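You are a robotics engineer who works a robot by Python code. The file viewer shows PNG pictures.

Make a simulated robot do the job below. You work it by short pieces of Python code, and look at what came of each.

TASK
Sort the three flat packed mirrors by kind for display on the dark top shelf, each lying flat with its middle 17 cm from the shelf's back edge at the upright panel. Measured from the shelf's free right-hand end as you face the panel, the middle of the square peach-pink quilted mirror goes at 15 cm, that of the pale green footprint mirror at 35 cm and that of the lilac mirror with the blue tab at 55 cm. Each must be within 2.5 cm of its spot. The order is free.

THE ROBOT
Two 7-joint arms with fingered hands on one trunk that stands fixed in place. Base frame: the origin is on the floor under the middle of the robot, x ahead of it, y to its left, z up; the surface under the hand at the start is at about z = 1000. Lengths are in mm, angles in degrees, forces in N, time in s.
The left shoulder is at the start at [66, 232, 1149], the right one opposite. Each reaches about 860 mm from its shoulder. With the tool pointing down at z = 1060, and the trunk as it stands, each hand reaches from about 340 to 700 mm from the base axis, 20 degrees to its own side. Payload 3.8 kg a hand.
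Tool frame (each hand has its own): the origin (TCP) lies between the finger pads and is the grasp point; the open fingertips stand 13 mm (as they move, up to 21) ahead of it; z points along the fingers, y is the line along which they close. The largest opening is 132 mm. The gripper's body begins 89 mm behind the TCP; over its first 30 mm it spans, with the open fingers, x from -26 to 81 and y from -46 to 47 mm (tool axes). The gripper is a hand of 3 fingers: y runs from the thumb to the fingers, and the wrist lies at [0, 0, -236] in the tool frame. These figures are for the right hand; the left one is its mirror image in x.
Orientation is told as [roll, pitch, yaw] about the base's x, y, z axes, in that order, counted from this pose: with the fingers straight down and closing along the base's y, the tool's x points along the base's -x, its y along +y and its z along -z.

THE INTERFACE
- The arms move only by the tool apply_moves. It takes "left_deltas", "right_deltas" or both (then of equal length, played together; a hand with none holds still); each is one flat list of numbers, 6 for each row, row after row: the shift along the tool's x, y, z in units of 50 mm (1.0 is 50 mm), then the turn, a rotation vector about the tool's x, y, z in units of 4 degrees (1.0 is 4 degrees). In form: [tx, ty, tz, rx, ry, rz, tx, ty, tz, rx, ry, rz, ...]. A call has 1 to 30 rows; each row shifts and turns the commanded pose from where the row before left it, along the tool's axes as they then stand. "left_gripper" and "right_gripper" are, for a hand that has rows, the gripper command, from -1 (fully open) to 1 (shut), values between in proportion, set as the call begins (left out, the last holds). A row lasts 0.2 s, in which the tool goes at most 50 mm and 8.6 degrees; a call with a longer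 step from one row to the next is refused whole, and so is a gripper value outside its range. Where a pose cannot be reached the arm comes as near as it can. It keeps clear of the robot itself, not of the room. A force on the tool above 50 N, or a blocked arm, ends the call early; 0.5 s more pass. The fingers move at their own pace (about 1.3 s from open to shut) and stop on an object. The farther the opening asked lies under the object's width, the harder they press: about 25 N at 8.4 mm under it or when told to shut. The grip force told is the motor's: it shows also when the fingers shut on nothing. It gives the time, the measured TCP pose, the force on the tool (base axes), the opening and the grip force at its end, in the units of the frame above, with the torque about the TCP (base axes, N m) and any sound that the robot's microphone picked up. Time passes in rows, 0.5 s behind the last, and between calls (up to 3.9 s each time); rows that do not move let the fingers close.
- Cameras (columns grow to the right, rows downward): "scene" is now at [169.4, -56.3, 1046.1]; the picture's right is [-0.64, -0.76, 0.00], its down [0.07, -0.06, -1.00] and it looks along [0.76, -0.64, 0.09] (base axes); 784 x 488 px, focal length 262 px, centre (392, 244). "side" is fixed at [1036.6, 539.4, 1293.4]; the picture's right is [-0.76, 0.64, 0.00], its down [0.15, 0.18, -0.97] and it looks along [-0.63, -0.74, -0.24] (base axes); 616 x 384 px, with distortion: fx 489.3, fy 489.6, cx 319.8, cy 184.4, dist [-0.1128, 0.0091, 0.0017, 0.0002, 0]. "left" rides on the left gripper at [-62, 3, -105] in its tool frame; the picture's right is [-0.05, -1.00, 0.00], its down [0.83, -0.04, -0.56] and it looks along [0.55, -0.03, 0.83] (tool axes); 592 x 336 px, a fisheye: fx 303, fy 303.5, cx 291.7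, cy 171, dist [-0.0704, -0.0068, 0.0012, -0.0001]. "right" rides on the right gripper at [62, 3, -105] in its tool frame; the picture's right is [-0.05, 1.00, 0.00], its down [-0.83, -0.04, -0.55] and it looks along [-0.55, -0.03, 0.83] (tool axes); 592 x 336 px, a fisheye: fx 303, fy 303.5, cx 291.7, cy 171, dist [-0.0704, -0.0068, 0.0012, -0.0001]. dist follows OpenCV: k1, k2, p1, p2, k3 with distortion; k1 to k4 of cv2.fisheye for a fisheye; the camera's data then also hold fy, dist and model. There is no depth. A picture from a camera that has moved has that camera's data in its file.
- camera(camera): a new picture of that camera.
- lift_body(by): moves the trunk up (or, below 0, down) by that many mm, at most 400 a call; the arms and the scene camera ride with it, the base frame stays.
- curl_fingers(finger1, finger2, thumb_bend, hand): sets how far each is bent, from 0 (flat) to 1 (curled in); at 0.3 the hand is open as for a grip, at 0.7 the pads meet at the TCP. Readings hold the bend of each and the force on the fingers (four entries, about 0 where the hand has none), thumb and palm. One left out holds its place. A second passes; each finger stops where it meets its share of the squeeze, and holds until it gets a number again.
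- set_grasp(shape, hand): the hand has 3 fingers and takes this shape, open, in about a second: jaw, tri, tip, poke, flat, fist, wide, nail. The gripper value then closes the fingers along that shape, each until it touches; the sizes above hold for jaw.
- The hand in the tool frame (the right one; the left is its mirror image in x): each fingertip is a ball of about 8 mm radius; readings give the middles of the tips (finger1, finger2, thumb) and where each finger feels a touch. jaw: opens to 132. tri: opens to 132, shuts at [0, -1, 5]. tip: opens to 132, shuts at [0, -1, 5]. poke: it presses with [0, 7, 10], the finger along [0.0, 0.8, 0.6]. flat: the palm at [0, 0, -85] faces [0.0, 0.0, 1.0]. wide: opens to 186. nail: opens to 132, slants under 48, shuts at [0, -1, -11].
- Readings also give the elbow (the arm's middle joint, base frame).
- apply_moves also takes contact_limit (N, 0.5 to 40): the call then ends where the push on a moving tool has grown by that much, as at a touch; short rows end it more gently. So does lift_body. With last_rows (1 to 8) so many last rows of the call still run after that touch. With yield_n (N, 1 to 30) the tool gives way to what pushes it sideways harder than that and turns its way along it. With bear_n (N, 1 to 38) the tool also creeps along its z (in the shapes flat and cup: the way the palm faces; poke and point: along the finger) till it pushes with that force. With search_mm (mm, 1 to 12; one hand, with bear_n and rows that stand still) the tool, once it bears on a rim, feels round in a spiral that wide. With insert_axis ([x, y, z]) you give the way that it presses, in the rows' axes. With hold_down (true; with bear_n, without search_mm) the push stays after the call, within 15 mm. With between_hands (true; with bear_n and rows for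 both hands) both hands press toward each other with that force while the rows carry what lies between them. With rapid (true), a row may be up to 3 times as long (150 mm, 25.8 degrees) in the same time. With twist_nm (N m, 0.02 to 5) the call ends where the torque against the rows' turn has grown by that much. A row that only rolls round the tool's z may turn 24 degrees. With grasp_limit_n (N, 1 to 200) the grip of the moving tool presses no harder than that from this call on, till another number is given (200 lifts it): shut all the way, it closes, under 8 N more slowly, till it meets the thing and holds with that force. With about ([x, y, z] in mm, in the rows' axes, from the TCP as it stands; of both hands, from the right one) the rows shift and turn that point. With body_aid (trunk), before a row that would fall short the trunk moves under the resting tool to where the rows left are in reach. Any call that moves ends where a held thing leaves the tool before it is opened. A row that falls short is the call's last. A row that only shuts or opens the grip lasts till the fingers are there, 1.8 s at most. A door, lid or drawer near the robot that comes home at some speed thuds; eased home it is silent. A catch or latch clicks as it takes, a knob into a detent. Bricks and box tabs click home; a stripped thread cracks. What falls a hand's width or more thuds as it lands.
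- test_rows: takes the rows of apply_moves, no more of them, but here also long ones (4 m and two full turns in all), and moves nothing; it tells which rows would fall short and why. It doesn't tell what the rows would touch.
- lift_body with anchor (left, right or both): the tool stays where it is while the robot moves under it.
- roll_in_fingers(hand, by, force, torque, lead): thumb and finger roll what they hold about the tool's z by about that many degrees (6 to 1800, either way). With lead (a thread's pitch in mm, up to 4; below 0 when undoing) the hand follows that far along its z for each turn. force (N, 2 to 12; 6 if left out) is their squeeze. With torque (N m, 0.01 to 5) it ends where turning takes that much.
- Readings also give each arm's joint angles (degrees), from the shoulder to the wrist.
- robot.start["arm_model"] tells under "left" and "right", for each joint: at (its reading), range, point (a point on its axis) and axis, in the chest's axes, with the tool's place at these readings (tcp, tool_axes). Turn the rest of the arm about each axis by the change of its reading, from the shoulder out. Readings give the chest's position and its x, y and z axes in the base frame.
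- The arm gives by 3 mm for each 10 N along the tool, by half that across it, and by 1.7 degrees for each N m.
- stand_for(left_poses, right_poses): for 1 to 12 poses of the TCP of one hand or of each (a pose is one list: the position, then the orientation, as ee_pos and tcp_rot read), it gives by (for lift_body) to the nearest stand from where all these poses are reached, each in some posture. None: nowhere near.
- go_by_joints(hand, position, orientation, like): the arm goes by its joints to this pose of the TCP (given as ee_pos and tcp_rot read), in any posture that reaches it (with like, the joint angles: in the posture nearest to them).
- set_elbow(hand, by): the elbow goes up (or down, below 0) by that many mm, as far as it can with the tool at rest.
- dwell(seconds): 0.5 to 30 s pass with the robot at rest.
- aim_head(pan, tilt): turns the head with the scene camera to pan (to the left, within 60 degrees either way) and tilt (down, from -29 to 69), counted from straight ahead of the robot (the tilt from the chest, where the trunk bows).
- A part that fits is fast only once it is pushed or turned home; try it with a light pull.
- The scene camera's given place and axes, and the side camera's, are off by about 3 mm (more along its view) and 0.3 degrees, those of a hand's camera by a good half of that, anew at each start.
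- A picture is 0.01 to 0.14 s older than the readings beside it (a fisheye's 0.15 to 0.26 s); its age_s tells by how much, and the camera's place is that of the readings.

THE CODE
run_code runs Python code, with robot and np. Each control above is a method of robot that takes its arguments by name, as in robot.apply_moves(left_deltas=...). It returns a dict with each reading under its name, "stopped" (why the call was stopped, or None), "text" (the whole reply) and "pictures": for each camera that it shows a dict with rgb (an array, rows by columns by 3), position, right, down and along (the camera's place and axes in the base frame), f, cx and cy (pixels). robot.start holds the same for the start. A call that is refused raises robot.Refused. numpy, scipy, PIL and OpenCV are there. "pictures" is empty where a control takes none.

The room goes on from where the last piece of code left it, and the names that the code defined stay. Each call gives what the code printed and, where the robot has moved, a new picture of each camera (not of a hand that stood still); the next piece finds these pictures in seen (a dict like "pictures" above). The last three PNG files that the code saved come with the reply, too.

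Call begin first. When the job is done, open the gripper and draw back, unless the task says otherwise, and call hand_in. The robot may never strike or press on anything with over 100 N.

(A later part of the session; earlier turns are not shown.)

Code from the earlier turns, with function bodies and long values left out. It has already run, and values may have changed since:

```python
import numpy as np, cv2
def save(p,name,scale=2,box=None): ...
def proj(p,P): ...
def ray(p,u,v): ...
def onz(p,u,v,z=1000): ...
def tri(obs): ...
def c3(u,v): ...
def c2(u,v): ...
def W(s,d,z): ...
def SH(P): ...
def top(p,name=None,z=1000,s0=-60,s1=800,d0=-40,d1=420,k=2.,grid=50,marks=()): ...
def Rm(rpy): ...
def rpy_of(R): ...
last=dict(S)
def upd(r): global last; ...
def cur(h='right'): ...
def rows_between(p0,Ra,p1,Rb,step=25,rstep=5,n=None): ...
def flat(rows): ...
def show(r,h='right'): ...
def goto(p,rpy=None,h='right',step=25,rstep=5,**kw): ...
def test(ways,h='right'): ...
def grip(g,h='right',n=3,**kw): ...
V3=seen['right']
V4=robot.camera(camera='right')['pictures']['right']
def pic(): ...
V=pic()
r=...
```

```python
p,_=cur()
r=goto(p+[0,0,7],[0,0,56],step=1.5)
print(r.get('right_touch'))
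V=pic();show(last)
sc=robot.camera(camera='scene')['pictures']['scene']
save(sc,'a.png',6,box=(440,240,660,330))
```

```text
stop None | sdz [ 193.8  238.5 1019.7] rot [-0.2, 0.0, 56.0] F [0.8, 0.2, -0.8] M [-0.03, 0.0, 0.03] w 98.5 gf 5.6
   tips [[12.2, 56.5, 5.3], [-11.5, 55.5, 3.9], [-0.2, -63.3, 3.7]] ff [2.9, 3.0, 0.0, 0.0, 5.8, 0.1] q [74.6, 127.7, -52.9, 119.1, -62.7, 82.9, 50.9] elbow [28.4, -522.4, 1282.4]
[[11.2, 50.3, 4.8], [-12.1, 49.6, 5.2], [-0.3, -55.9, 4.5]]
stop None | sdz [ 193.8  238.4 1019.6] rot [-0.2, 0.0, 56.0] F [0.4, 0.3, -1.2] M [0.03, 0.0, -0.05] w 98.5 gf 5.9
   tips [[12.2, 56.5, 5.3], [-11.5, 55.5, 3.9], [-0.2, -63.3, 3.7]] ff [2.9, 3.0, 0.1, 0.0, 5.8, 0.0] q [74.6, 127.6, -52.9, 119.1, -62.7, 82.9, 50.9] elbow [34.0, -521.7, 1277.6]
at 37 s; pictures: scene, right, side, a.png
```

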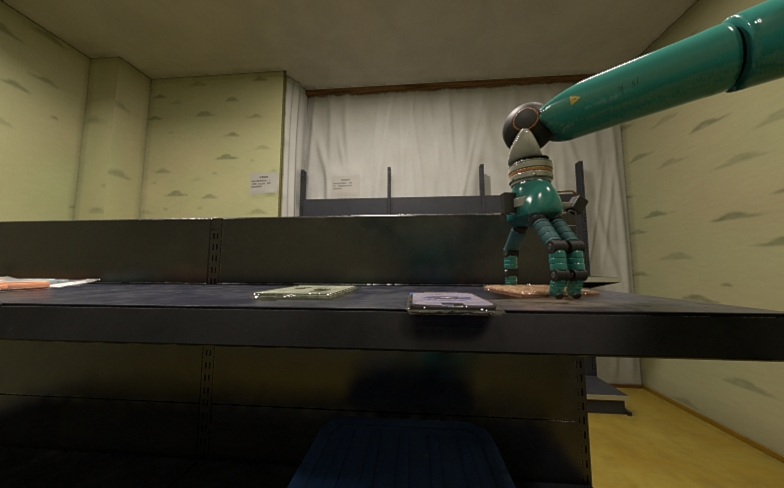

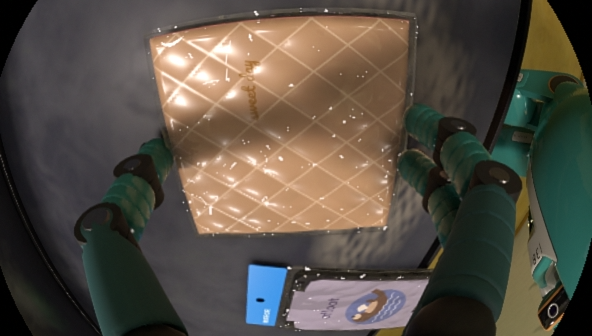

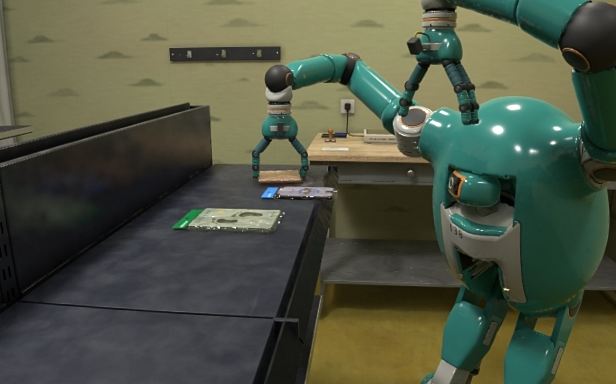

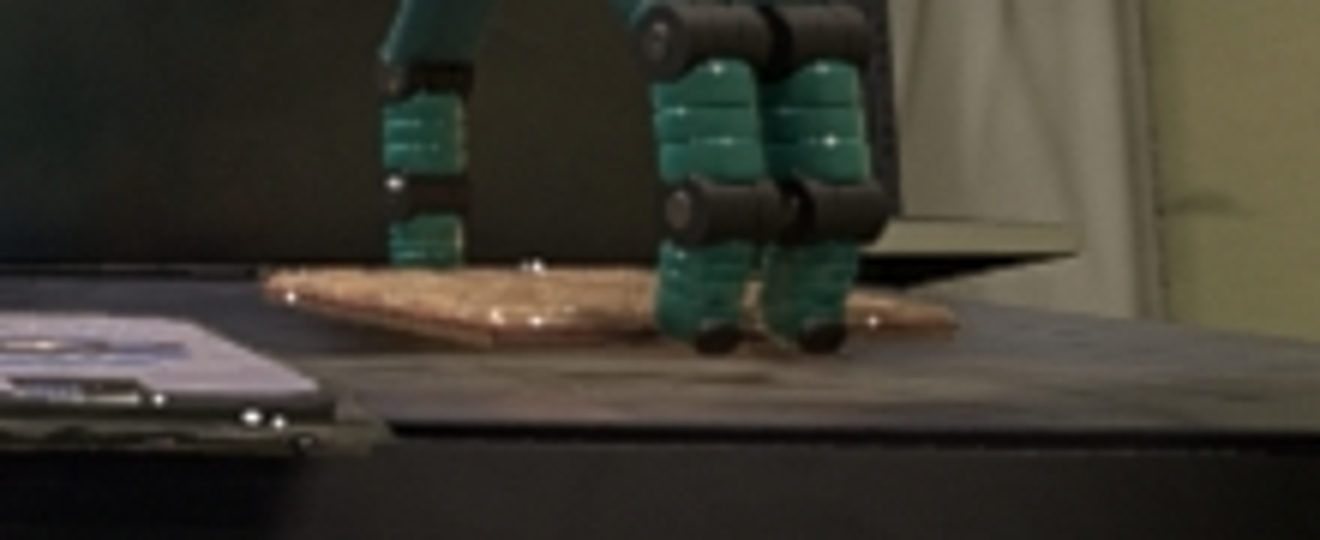

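```python
r=goto(W(144.5,176,1020),[0,0,45],step=6,rstep=1.5)
r=goto(W(144.5,176,1011.5),[0,0,45],step=1,contact_limit=2)
print(r.get('right_touch'))
V=pic();show(last)
top(V,'a.png',1008,s0=-20,s1=320,d0=0,d1=300,k=3.5,grid=20,marks=[(144,173)])
```

```text
stop None | sdz [ 145.9  177.6 1019.7] rot [-0.1, 0.2, 44.9] F [0.1, -0.1, -1.5] M [0.03, -0.01, -0.04] w 98.5 gf 6.6
   tips [[12.2, 56.5, 5.3], [-11.5, 55.5, 3.9], [-0.2, -63.3, 3.7]] ff [2.9, 3.0, 0.0, 0.1, 5.8, 0.1] q [71.0, 127.3, -56.6, 104.8, -62.7, 83.0, 47.0] elbow [38.8, -521.4, 1276.5]
stop stopped in row 9 (right hand): the force on the tool changed by as much as was asked; the commanded pose now lies on the row's line, as far along as the tool got | sdz [ 144.4  175.4 1013.9] rot [0.0, 0.2, 44.9] F [0.7, 0.4, -0.4] M [0.02, 0.03, -0.05] w 98.4 gf 5.8
   tips [[12.2, 56.5, 5.3], [-11.5, 55.5, 3.9], [-0.2, -63.3, 3.7]] ff [3.2, 3.6, 0.0, 0.1, 5.9, 0.0] q [70.6, 126.9, -57.3, 104.6, -62.9, 82.1, 46.6] elbow [40.6, -523.1, 1278.1]
[[11.1, 50.6, 6.0], [-12.0, 51.8, 5.4], [0.0, -56.7, 3.7]]
stop None | sdz [ 144.4  175.4 1014. ] rot [0.0, 0.2, 44.9] F [-1.4, -0.1, -0.1] M [0.04, 0.04, -0.01] w 98.4 gf 5.8
   tips [[12.2, 56.5, 5.3], [-11.5, 55.5, 3.9], [-0.2, -63.3, 3.7]] ff [3.1, 3.4, 0.1, 0.0, 5.9, 0.1] q [70.6, 127.0, -57.3, 104.6, -62.9, 82.1, 46.6] elbow [40.6, -523.1, 1278.1]
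at 43 s; pictures: scene, right, side, a.png
```

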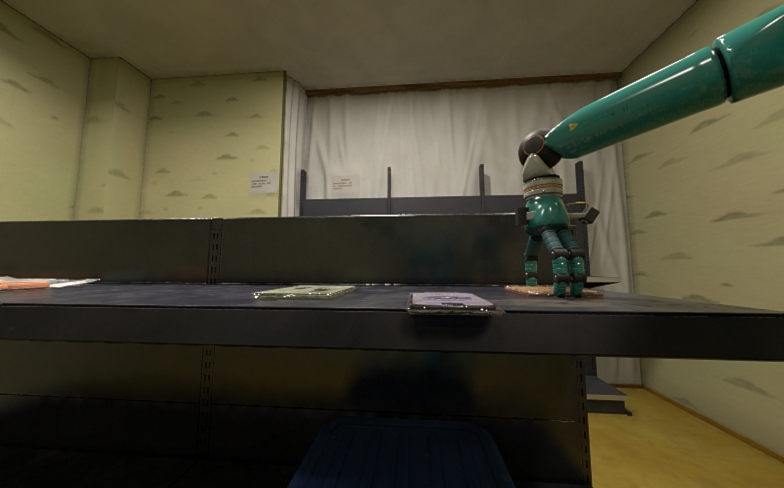

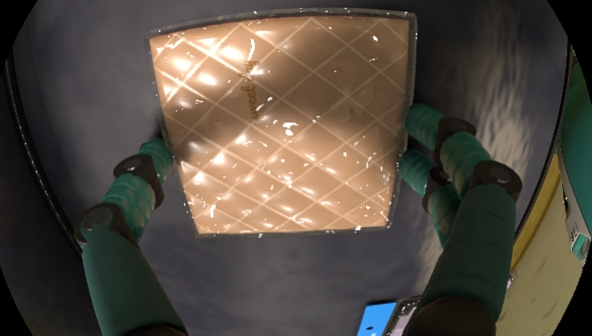

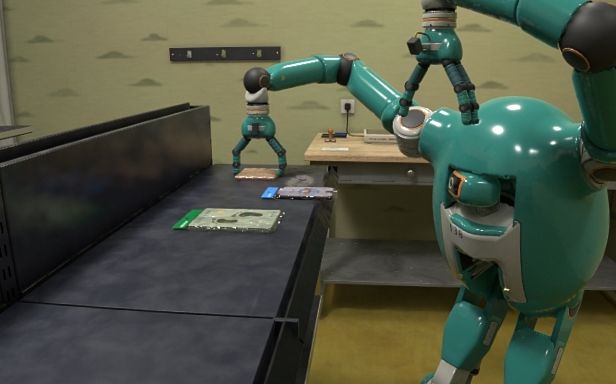

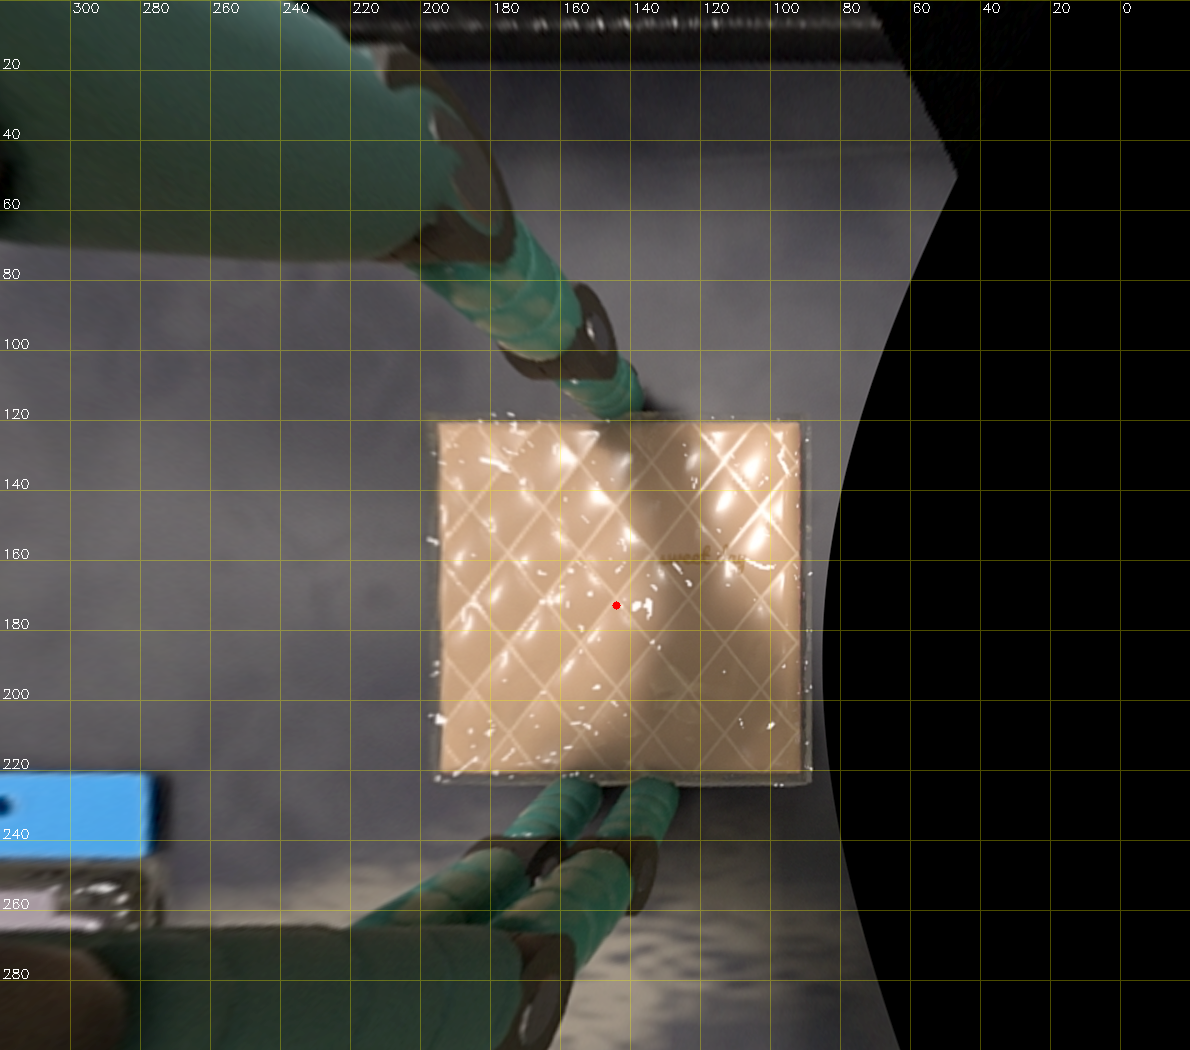

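```python
r=grip(-0.92,n=5)
p,_=cur()
r=goto(p+[0,0,20],[0,0,45],step=5)
r=goto(W(150,185,1080),[0,0,45],step=20,right_gripper=-1)
test([(W(524,215,1090),[0,0,-45]),(W(524,205,1013),[0,0,-45]),(W(344,127,1020),[0,0,-45]),(W(344,127,1080),[0,0,-45])])
r=goto(W(524,235,1090),[0,0,-45],step=25,rstep=6)
V=pic();show(last)
top(V,'a.png',1008,s0=250,s1=680,d0=0,d1=380,k=3,grid=20)
```

```text
stop None | sdz [ 144.2  175.2 1014. ] rot [-0.1, 0.2, 44.9] F [0.5, -0.4, -0.4] M [-0.02, -0.01, 0.01] w 125.2 gf 0.0
   tips [[12.0, 70.8, 4.9], [-12.4, 71.4, 5.2], [0.4, -73.6, 4.1]] ff [0.1, 0.0, 0.0, 0.0, 0.1, 0.0] q [70.6, 127.0, -57.3, 104.7, -63.0, 82.1, 46.6] elbow [42.8, -520.0, 1277.8]
stop None | sdz [ 141.9  174.2 1034.7] rot [-0.1, -0.4, 44.9] F [-0.4, -0.1, -0.3] M [-0.02, 0.0, 0.02] w 125.2 gf 0.0
   tips [[12.0, 70.8, 4.9], [-12.4, 71.4, 5.2], [0.4, -73.6, 4.1]] ff [0.1, 0.0, 0.1, 0.1, 0.0, 0.1] q [71.2, 127.7, -55.2, 103.1, -61.7, 85.0, 45.7] elbow [35.8, -523.7, 1280.9]
stop None | sdz [ 154.1  185.  1078.1] rot [-0.3, 0.0, 45.4] F [-0.9, 0.0, -0.3] M [-0.03, 0.04, 0.0] w 129.8 gf 0.0
   tips [[12.0, 74.8, 4.9], [-12.3, 74.7, 4.9], [0.1, -75.4, 4.4]] ff [0.0, 0.0, 0.1, 0.1, 0.0, 0.1] q [71.9, 127.1, -47.0, 101.4, -60.9, 93.5, 48.2] elbow [38.1, -521.4, 1283.9]
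every row is in reach
right fingertips at the last pose, as now bent (base frame): [[554.0, -376.0, 1075.0], [571.0, -393.0, 1075.0], [457.0, -490.0, 1076.0]]
stop None | sdz [ 524.1  233.1 1092.5] rot [0.1, 0.3, -45.2] F [0.2, 1.2, -0.4] M [0.02, 0.02, 0.02] w 129.9 gf 0.0
   tips [[12.0, 74.8, 4.9], [-12.3, 74.7, 4.9], [0.1, -75.4, 4.4]] ff [0.0, 0.0, 0.0, 0.0, 0.0, 0.0] q [133.8, 64.0, -97.2, 74.9, -63.1, 94.9, 172.0] elbow [312.0, -390.8, 1289.8]
stop None | sdz [ 524.2  233.2 1092.3] rot [0.1, 0.3, -45.1] F [-0.4, -0.3, -0.1] M [0.03, 0.01, 0.03] w 129.9 gf 0.0
   tips [[12.0, 74.8, 4.9], [-12.3, 74.7, 4.9], [0.1, -75.4, 4.4]] ff [0.0, 0.0, 0.0, 0.0, 0.0, 0.0] q [133.7, 64.1, -97.1, 74.9, -63.2, 94.9, 172.0] elbow [311.8, -388.2, 1287.4]
at 52 s; pictures: scene, right, side, a.png
```

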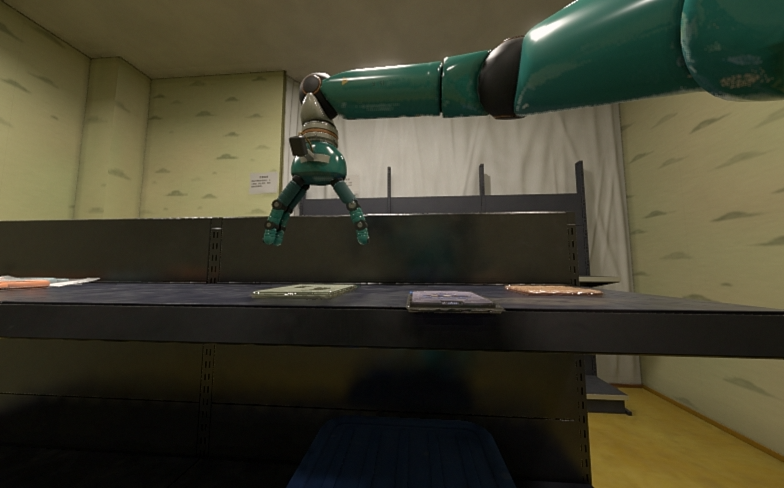

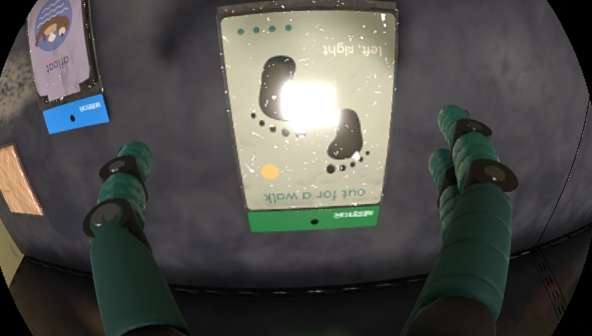

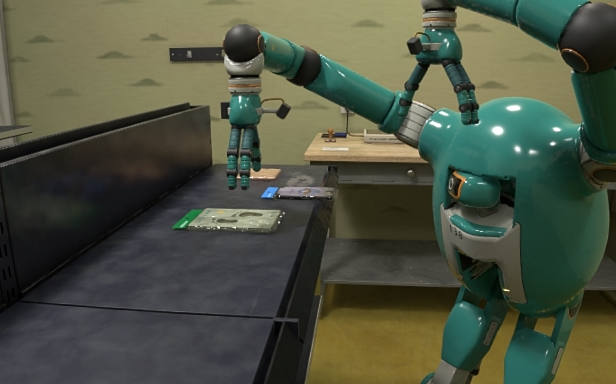

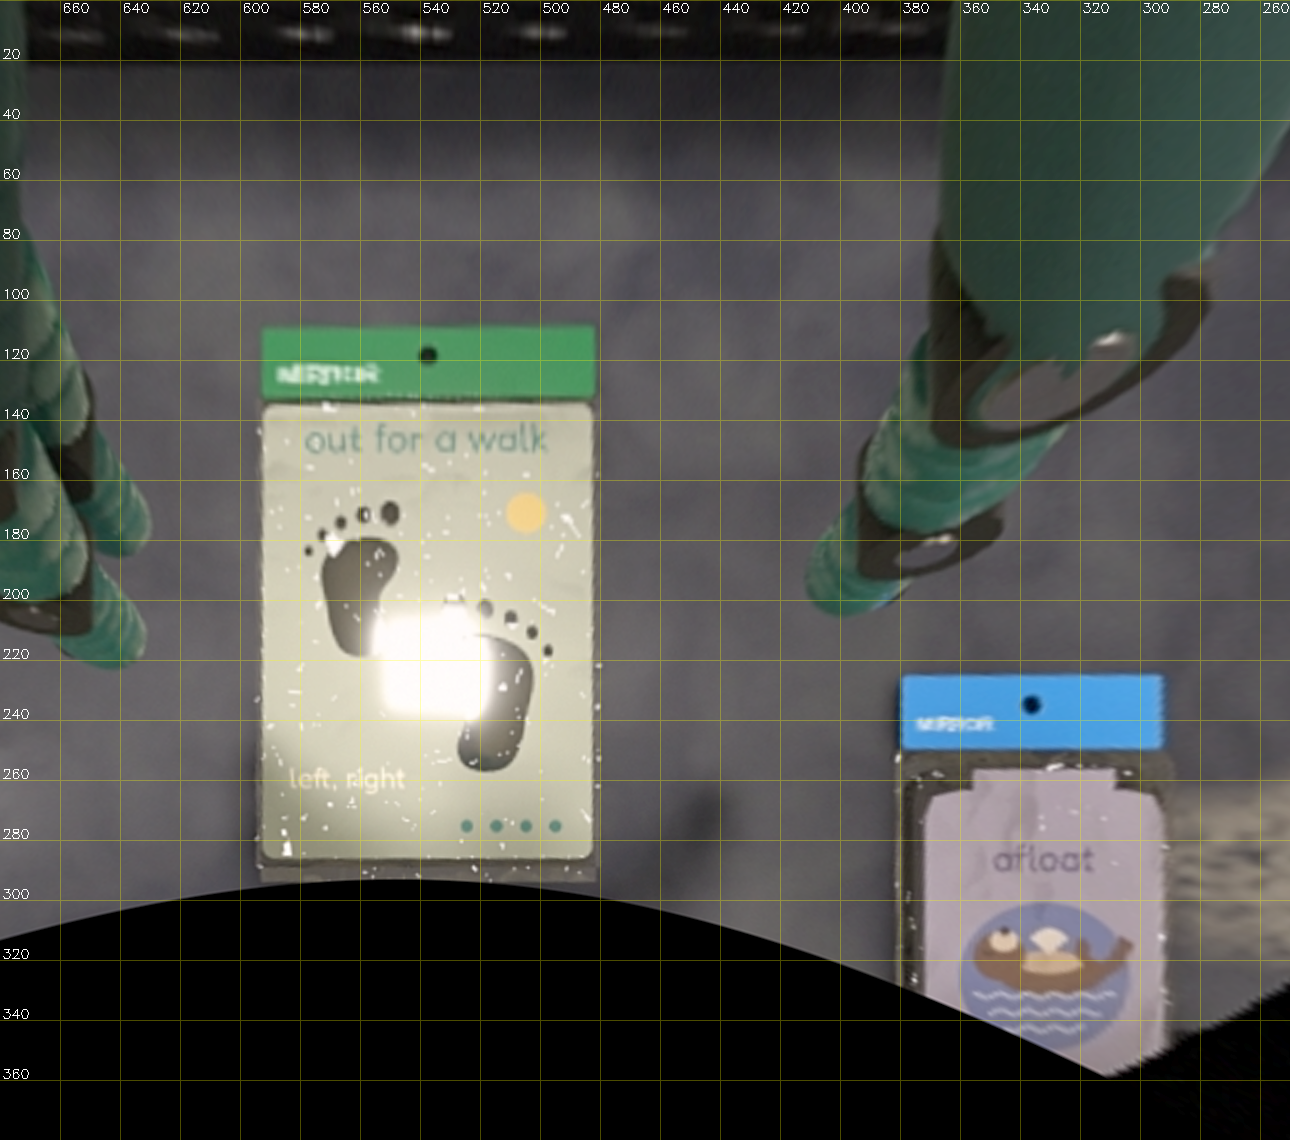

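```python
test([(W(537.5,208,1035),[0,0,-45]),(W(537.5,208,1013),[0,0,-45]),(W(450,124,1020),[0,0,-45]),(W(344,124,1020),[0,0,-45]),(W(344,124,1080),[0,0,-45])])
r=goto(W(537.5,208,1035),[0,0,-45],step=10)
r=goto(W(537.5,208,1032),[0,0,-45],step=2)
V=pic();show(last)
top(V,'a.png',1009,s0=400,s1=680,d0=60,d1=320,k=3.5,grid=20,marks=[SH(cur()[0])[:2]])
```

```text
every row is in reach
right fingertips at the last pose, as now bent (base frame): [[555.0, -378.0, 1075.0], [572.0, -395.0, 1075.0], [458.0, -491.0, 1076.0]]
stop None | sdz [ 535.6  208.2 1033.6] rot [0.0, -0.2, -45.2] F [-0.5, -0.4, -0.4] M [-0.02, 0.0, 0.02] w 129.9 gf 0.0
   tips [[12.0, 74.8, 4.9], [-12.3, 74.7, 4.9], [0.1, -75.4, 4.4]] ff [0.1, 0.1, 0.1, 0.1, 0.1, 0.0] q [127.4, 62.1, -98.2, 72.5, -66.1, 89.0, 169.3] elbow [327.4, -387.9, 1261.8]
stop None | sdz [ 538.1  207.7 1031.5] rot [0.0, -0.2, -45.2] F [-0.2, -0.1, 0.1] M [0.0, 0.01, 0.0] w 129.9 gf 0.2
   tips [[12.0, 74.8, 4.9], [-12.3, 74.7, 4.9], [0.1, -75.4, 4.4]] ff [0.0, 0.0, 0.0, 0.1, 0.0, 0.0] q [127.2, 61.6, -98.1, 71.8, -66.1, 89.0, 169.1] elbow [328.7, -383.9, 1262.1]
stop None | sdz [ 538.1  207.7 1031.5] rot [0.0, -0.2, -45.2] F [0.3, 0.1, 1.1] M [-0.02, 0.01, 0.0] w 129.9 gf 0.0
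   tips [[12.0, 74.8, 4.9], [-12.3, 74.7, 4.9], [0.1, -75.4, 4.4]] ff [0.0, 0.1, 0.0, 0.0, 0.1, 0.0] q [127.2, 61.6, -98.1, 71.8, -66.1, 89.0, 169.1] elbow [328.7, -383.9, 1262.1]
at 55 s; pictures: scene, right, side, a.png
```

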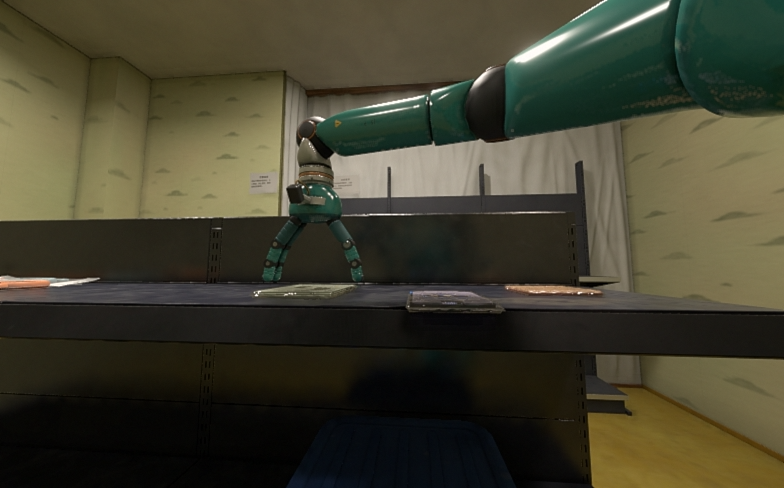

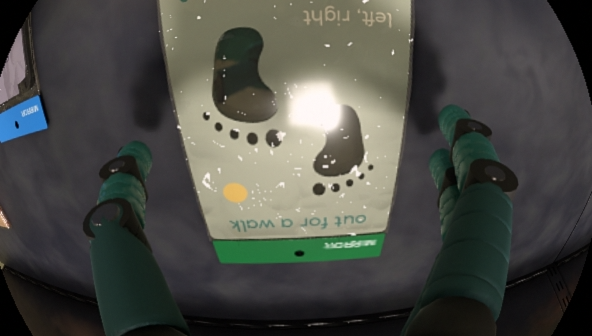

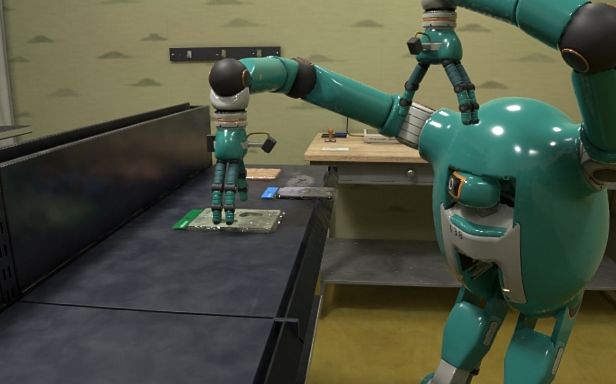

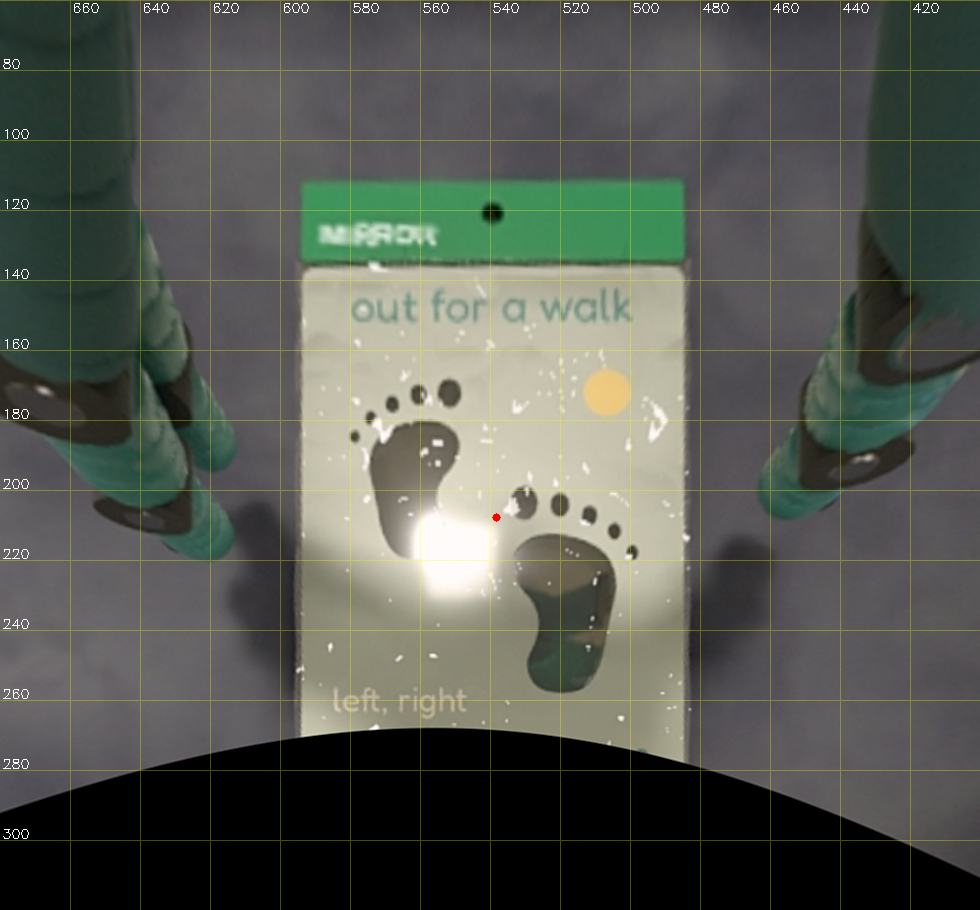

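```python
def down_touch(s,d,yaw,z=1011.0):
    r=goto(W(s,d,z),[0,0,yaw],step=1.5,contact_limit=2)
    r=upd(robot.dwell(seconds=0.5));show(r);print(r.get('right_touch'))
    return r
def rel(v,n=1,**kw):
    _,Ra=cur()
    row=list(Ra.T@np.array(v,float)/n/50)+[0,0,0]
    r=upd(robot.apply_moves(right_deltas=flat([row]*n),**kw));show(r);print(r.get('right_touch'));return r
r=down_touch(538.5,207,-45)
z=cur()[0][2]
if z<1015:
    r=grip(-0.4,n=6,grasp_limit_n=7);print(r.get('right_touch'))
```

```text
stop None | sdz [ 537.   207.3 1011.8] rot [-0.1, 0.3, -44.5] F [-0.9, -0.4, 0.5] M [0.01, -0.03, -0.02] w 129.9 gf 0.0
   tips [[12.0, 74.8, 4.9], [-12.3, 74.7, 4.9], [0.1, -75.4, 4.4]] ff [0.1, 0.1, 0.1, 0.0, 0.3, 0.0] q [125.4, 61.7, -98.2, 72.9, -66.5, 87.1, 169.0] elbow [330.1, -387.3, 1255.0]
stop None | sdz [ 537.   207.4 1011.8] rot [0.0, 0.3, -44.5] F [0.2, 0.2, 0.8] M [0.01, -0.01, 0.01] w 129.9 gf 0.0
   tips [[12.0, 74.8, 4.9], [-12.3, 74.7, 4.9], [0.1, -75.4, 4.4]] ff [0.1, 0.2, 0.0, 0.0, 0.3, 0.0] q [125.4, 61.7, -98.2, 72.9, -66.5, 87.0, 169.0] elbow [330.1, -387.3, 1255.0]
None
stop None | sdz [ 537.   207.6 1012.3] rot [0.2, 0.3, -44.7] F [1.2, 0.3, 1.3] M [0.14, -0.12, -0.01] w 107.1 gf 7.5
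   tips [[12.1, 60.6, 5.1], [-12.1, 61.8, 6.2], [-1.2, -65.3, 4.3]] ff [4.5, 4.5, 0.0, 0.0, 6.7, 0.0] q [125.4, 61.9, -98.2, 73.2, -66.5, 86.8, 169.1] elbow [330.3, -390.4, 1252.7]
[[10.9, 58.9, 8.5], [-12.5, 56.3, 6.9], [-0.1, -58.3, 5.4]]
at 60 s; pictures: scene, right, side
```

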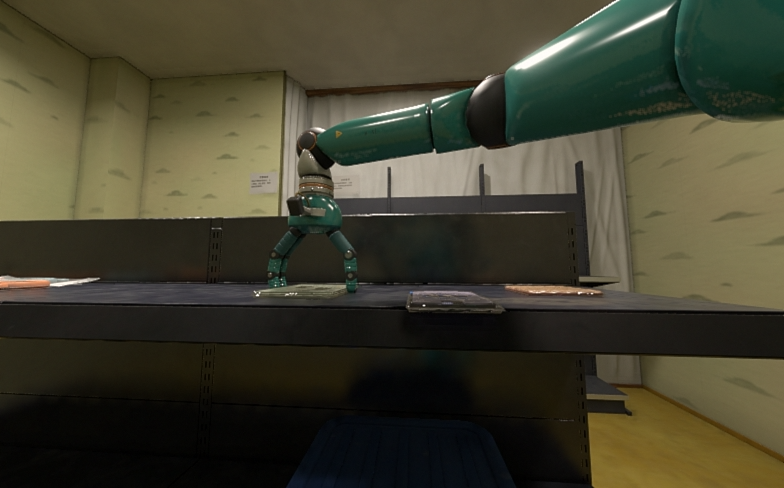

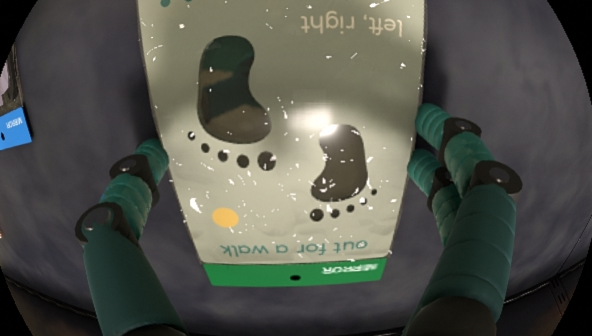

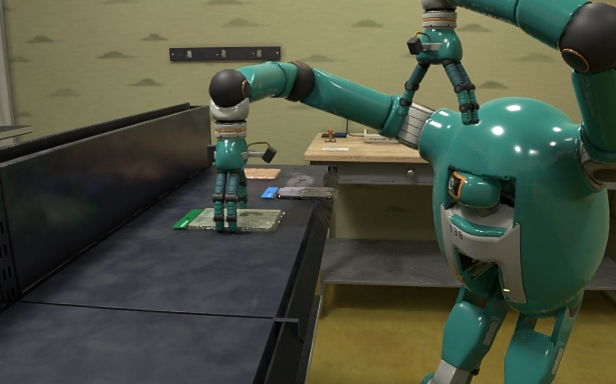

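```python
r=rel([0,0,9],n=6)
V=pic();show(last)
sd=robot.camera(camera='side')['pictures']['side']
save(sd,'a.png',7,box=(150,170,340,260))
```

```text
stop None | sdz [ 537.3  207.2 1020.3] rot [0.0, 0.3, -44.6] F [-0.6, -0.3, -1.2] M [-0.01, 0.02, -0.02] w 107.0 gf 6.7
   tips [[12.1, 60.6, 5.1], [-12.1, 61.8, 6.2], [-1.2, -65.3, 4.3]] ff [3.2, 3.5, 0.1, 0.0, 6.6, 0.0] q [126.1, 61.7, -98.0, 72.3, -66.2, 88.1, 168.7] elbow [326.8, -387.7, 1254.0]
[[11.6, 54.2, 4.2], [-11.2, 55.2, 5.5], [-0.2, -58.1, 4.2]]
stop None | sdz [ 537.2  207.3 1020.1] rot [-0.1, 0.3, -44.6] F [-0.3, -0.1, -0.6] M [-0.02, -0.02, 0.0] w 107.0 gf 7.6
   tips [[12.1, 60.6, 5.1], [-12.1, 61.8, 6.2], [-1.2, -65.3, 4.3]] ff [3.2, 3.5, 0.0, 0.0, 6.5, 0.1] q [126.1, 61.7, -98.0, 72.4, -66.2, 88.1, 168.7] elbow [326.8, -387.7, 1254.0]
at 62 s; pictures: scene, right, side, a.png
```

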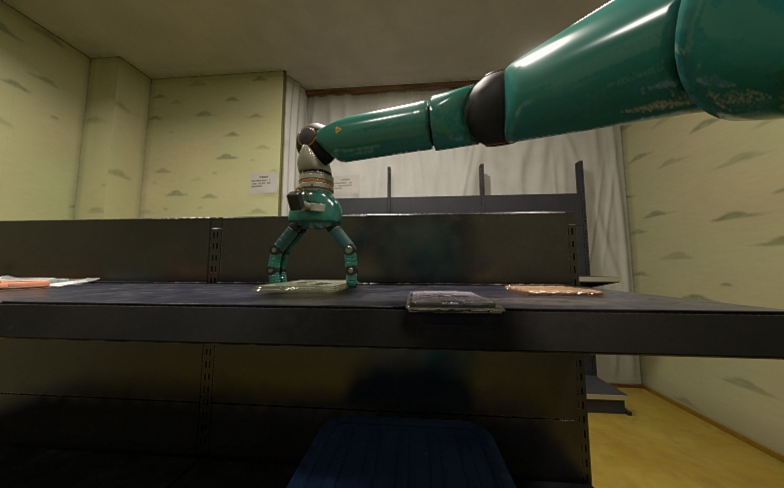

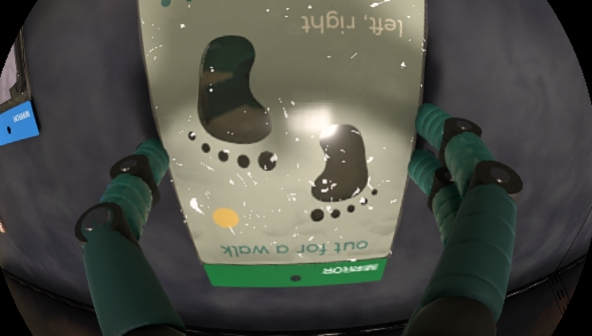

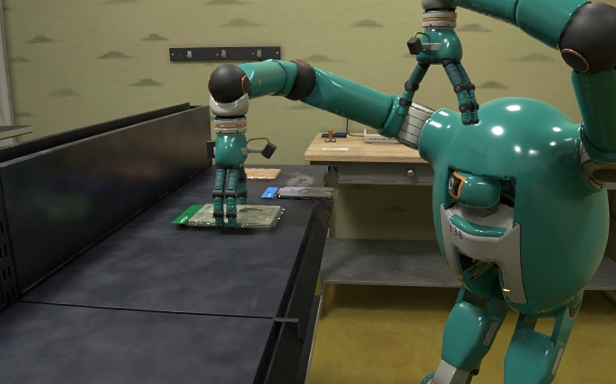

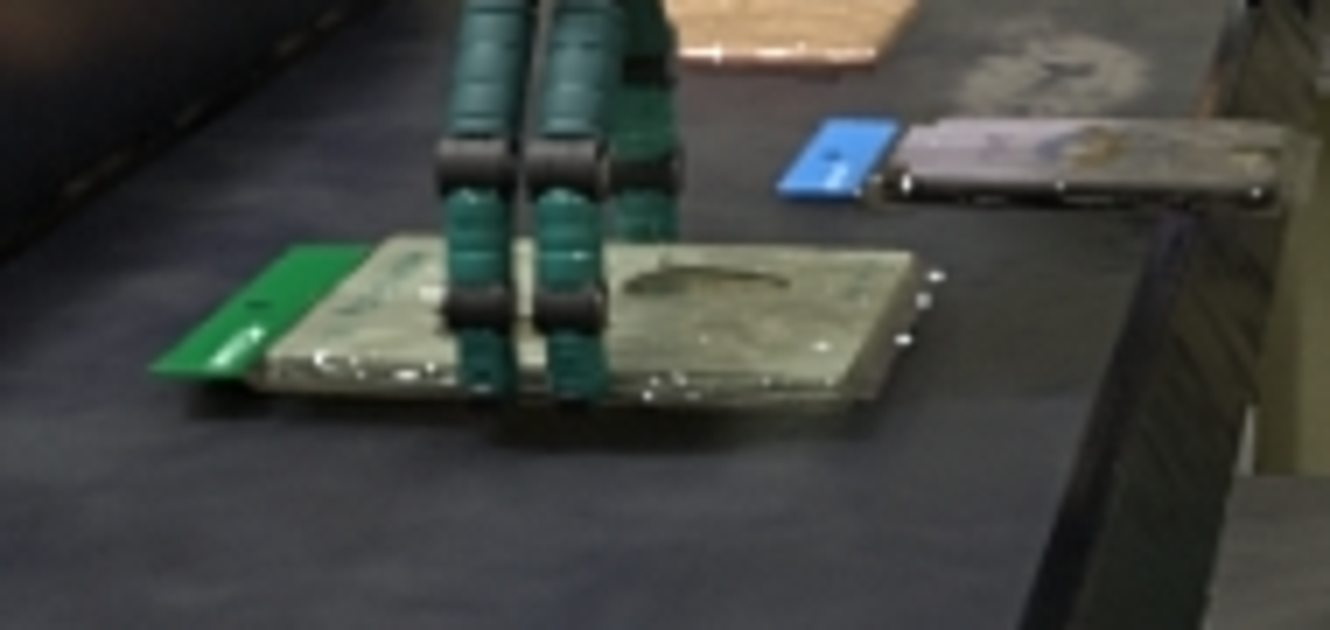

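```python
r=goto(W(490,123,1021),[0,0,-45],step=8)
if not r['stopped']:
    r=goto(W(346,123,1021),[0,0,-45],step=8)
if not r['stopped']:
    r=down_touch(346,123,-45,z=1012)
V=pic()
top(V,'a.png',1005,s0=140,s1=500,d0=-20,d1=300,k=3,grid=20,marks=[SH(cur()[0])[:2]])
```

```text
stop None | sdz [ 489.6  123.2 1021.9] rot [0.0, 0.0, -45.0] F [0.2, -0.2, -0.8] M [0.03, -0.03, 0.01] w 107.0 gf 7.0
   tips [[12.1, 60.6, 5.1], [-12.1, 61.8, 6.2], [-1.2, -65.3, 4.3]] ff [3.3, 3.3, 0.0, 0.0, 6.6, 0.0] q [121.6, 63.7, -98.3, 58.4, -67.5, 90.5, 153.0] elbow [325.7, -404.1, 1243.4]
stop None | sdz [ 344.9  121.8 1022.4] rot [0.1, -0.1, -45.0] F [-0.5, -0.3, -0.5] M [0.0, -0.01, 0.01] w 107.0 gf 6.8
   tips [[12.1, 60.6, 5.1], [-12.1, 61.8, 6.2], [-1.2, -65.3, 4.3]] ff [3.1, 3.3, 0.0, 0.1, 6.6, 0.0] q [122.0, 88.9, -98.2, 82.6, -70.9, 89.9, 152.0] elbow [223.3, -498.4, 1249.5]
stop stopped in row 8 (right hand): the force on the tool changed by as much as was asked; the commanded pose now lies on the row's line, as far along as the tool got | sdz [ 345.   124.9 1014. ] rot [0.1, 0.0, -45.0] F [-0.9, 0.8, 0.5] M [0.06, -0.02, 0.0] w 106.3 gf 7.0
   tips [[11.8, 60.0, 5.5], [-11.1, 60.1, 4.9], [0.1, -65.8, 4.8]] ff [4.0, 3.2, 0.0, 0.0, 6.2, 0.0] q [121.2, 89.1, -98.3, 83.6, -71.0, 88.8, 152.4] elbow [223.1, -500.2, 1245.6]
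stop None | sdz [ 345.1  124.9 1014. ] rot [0.1, 0.0, -45.0] F [-0.4, 1.0, -0.1] M [0.02, -0.06, 0.02] w 106.3 gf 6.6
   tips [[11.8, 60.0, 5.5], [-11.1, 60.1, 4.9], [0.1, -65.8, 4.8]] ff [4.0, 3.2, 0.0, 0.0, 6.2, 0.1] q [121.2, 89.1, -98.3, 83.6, -71.0, 88.8, 152.4] elbow [223.1, -500.2, 1245.6]
[[11.8, 56.6, 6.7], [-11.7, 53.7, 5.6], [-0.2, -58.9, 4.2]]
at 72 s; pictures: scene, right, side, a.png
```

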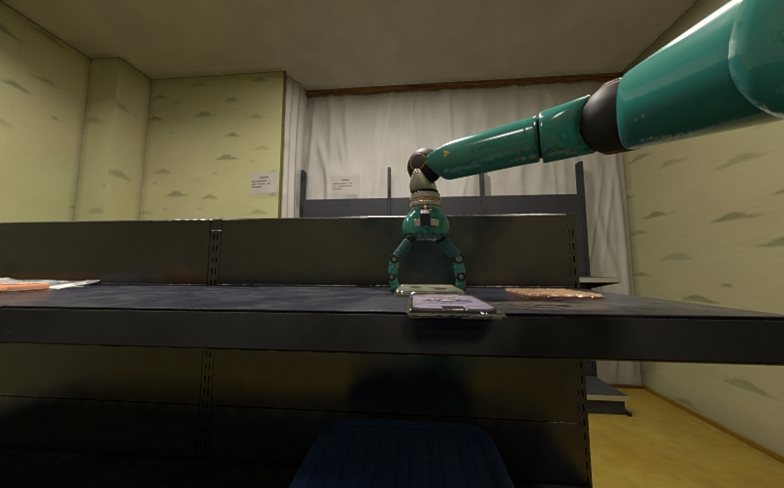

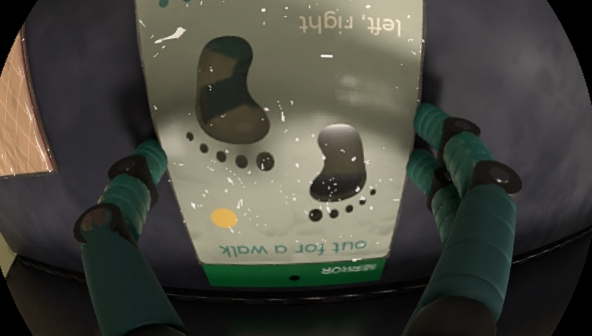

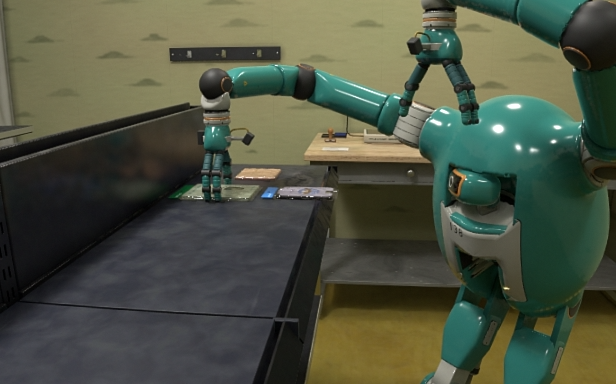

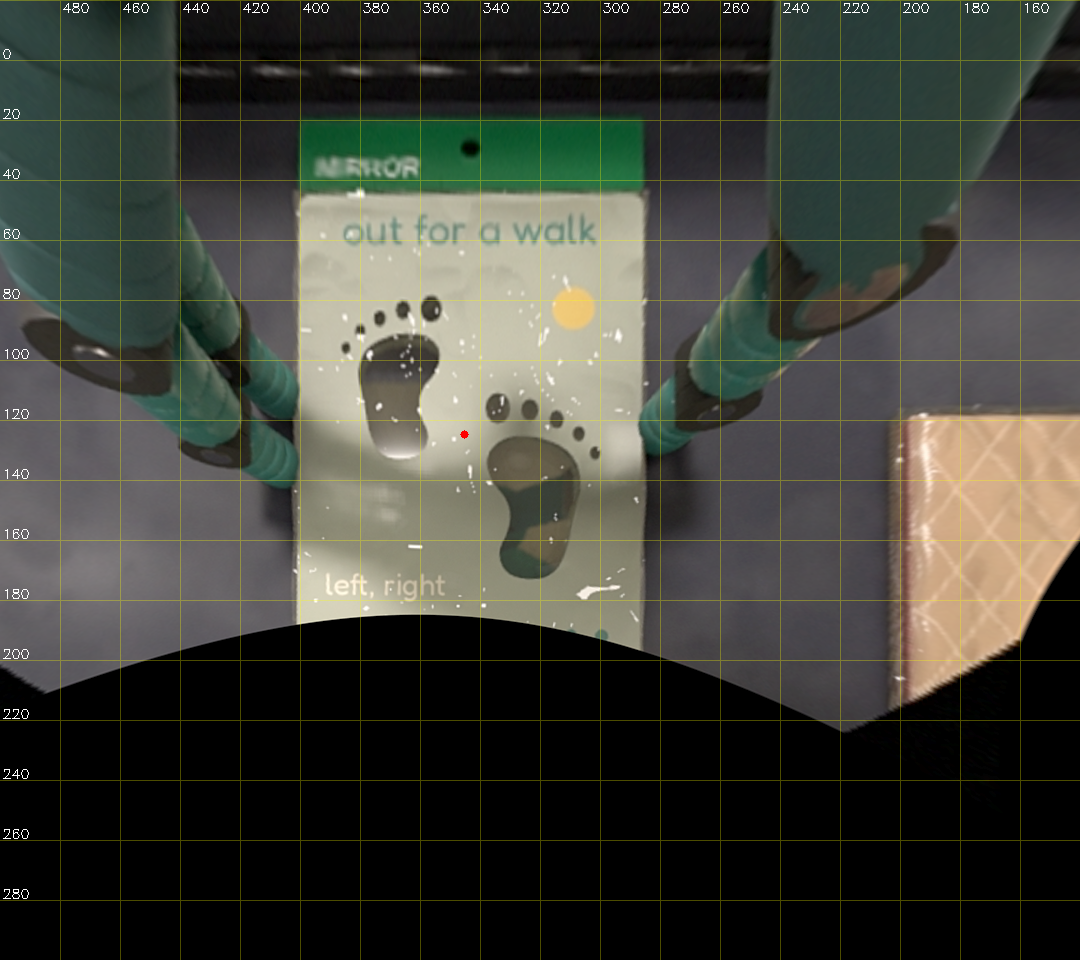

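```python
r=grip(-1,n=5)
r=rel([0,0,24],n=4)
r=goto(W(340,200,1090),[0,0,-45],step=20)
test([(W(329,260,1090),[0,0,45]),(W(329,295,1090),[0,0,135]),(W(329,314,1013),[0,0,135]),(W(470,314,1021),[0,0,135]),(W(544,180,1021),[0,0,135]),(W(544,180,1090),[0,0,135])])
r=goto(W(329,260,1090),[0,0,45],rstep=7)
r=goto(W(329,290,1095),[0,0,135],rstep=7)
V=pic();show(last)
top(V,'a.png',1010,s0=180,s1=500,d0=140,d1=420,k=3.5,grid=20,marks=[SH(cur()[0])[:2]])
```

```text
stop None | sdz [ 345.1  124.9 1014. ] rot [0.0, -0.1, -45.0] F [-0.6, -1.3, -1.1] M [-0.04, 0.02, -0.02] w 131.7 gf 0.1
   tips [[11.7, 74.4, 4.7], [-11.8, 73.8, 5.0], [0.2, -76.3, 3.5]] ff [0.0, 0.0, 0.0, 0.0, 0.0, 0.0] q [121.2, 89.0, -98.3, 83.5, -71.1, 88.9, 152.5] elbow [223.1, -500.2, 1245.6]
stop None | sdz [ 346.1  124.9 1037.5] rot [0.0, 0.0, -45.0] F [-0.2, 0.1, -0.2] M [0.02, 0.03, -0.01] w 131.7 gf 0.1
   tips [[11.7, 74.4, 4.7], [-11.8, 73.8, 5.0], [0.2, -76.3, 3.5]] ff [0.0, 0.0, 0.1, 0.0, 0.1, 0.0] q [123.2, 88.8, -97.0, 82.0, -70.8, 92.4, 152.2] elbow [222.9, -496.2, 1252.3]
None
stop None | sdz [ 340.5  201.5 1090. ] rot [0.0, -0.1, -45.0] F [0.2, 0.6, -0.1] M [0.01, -0.02, 0.03] w 131.7 gf 0.0
   tips [[11.7, 74.4, 4.7], [-11.8, 73.8, 5.0], [0.2, -76.3, 3.5]] ff [0.0, 0.0, 0.1, 0.0, 0.1, 0.1] q [130.4, 94.3, -92.3, 97.2, -68.1, 100.0, 165.3] elbow [192.7, -508.1, 1263.2]
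every row is in reach
right fingertips at the last pose, as now bent (base frame): [[573.0, -319.0, 1086.0], [556.0, -302.0, 1086.0], [671.0, -205.0, 1087.0]]
stop None | sdz [ 327.1  256.4 1091.5] rot [0.0, -0.1, 44.9] F [0.8, -0.6, 0.1] M [-0.01, -0.02, 0.02] w 131.7 gf 0.1
   tips [[11.7, 74.4, 4.7], [-11.8, 73.8, 5.0], [0.2, -76.3, 3.5]] ff [0.1, 0.0, 0.1, 0.0, 0.0, 0.0] q [128.6, 99.0, -85.8, 110.1, -65.4, 101.0, 85.1] elbow [169.7, -515.6, 1255.9]
stop None | sdz [ 331.4  291.  1096. ] rot [0.2, -0.4, 135.1] F [-0.1, 0.2, -0.1] M [-0.04, 0.0, 0.02] w 131.7 gf 0.1
   tips [[11.7, 74.4, 4.7], [-11.8, 73.8, 5.0], [0.2, -76.3, 3.5]] ff [0.0, 0.1, 0.0, 0.1, 0.1, 0.0] q [130.7, 99.0, -84.6, 115.4, -62.6, 101.4, 1.1] elbow [168.7, -520.1, 1264.2]
stop None | sdz [ 331.2  290.9 1096. ] rot [0.2, -0.3, 134.9] F [-0.1, 0.6, 0.5] M [0.01, 0.03, 0.01] w 131.7 gf 0.0
   tips [[11.7, 74.4, 4.7], [-11.8, 73.8, 5.0], [0.2, -76.3, 3.5]] ff [0.1, 0.0, 0.0, 0.1, 0.1, 0.0] q [130.7, 99.0, -84.5, 115.4, -62.6, 101.3, 1.2] elbow [168.7, -520.1, 1264.2]
at 83 s; pictures: scene, right, side, a.png
```

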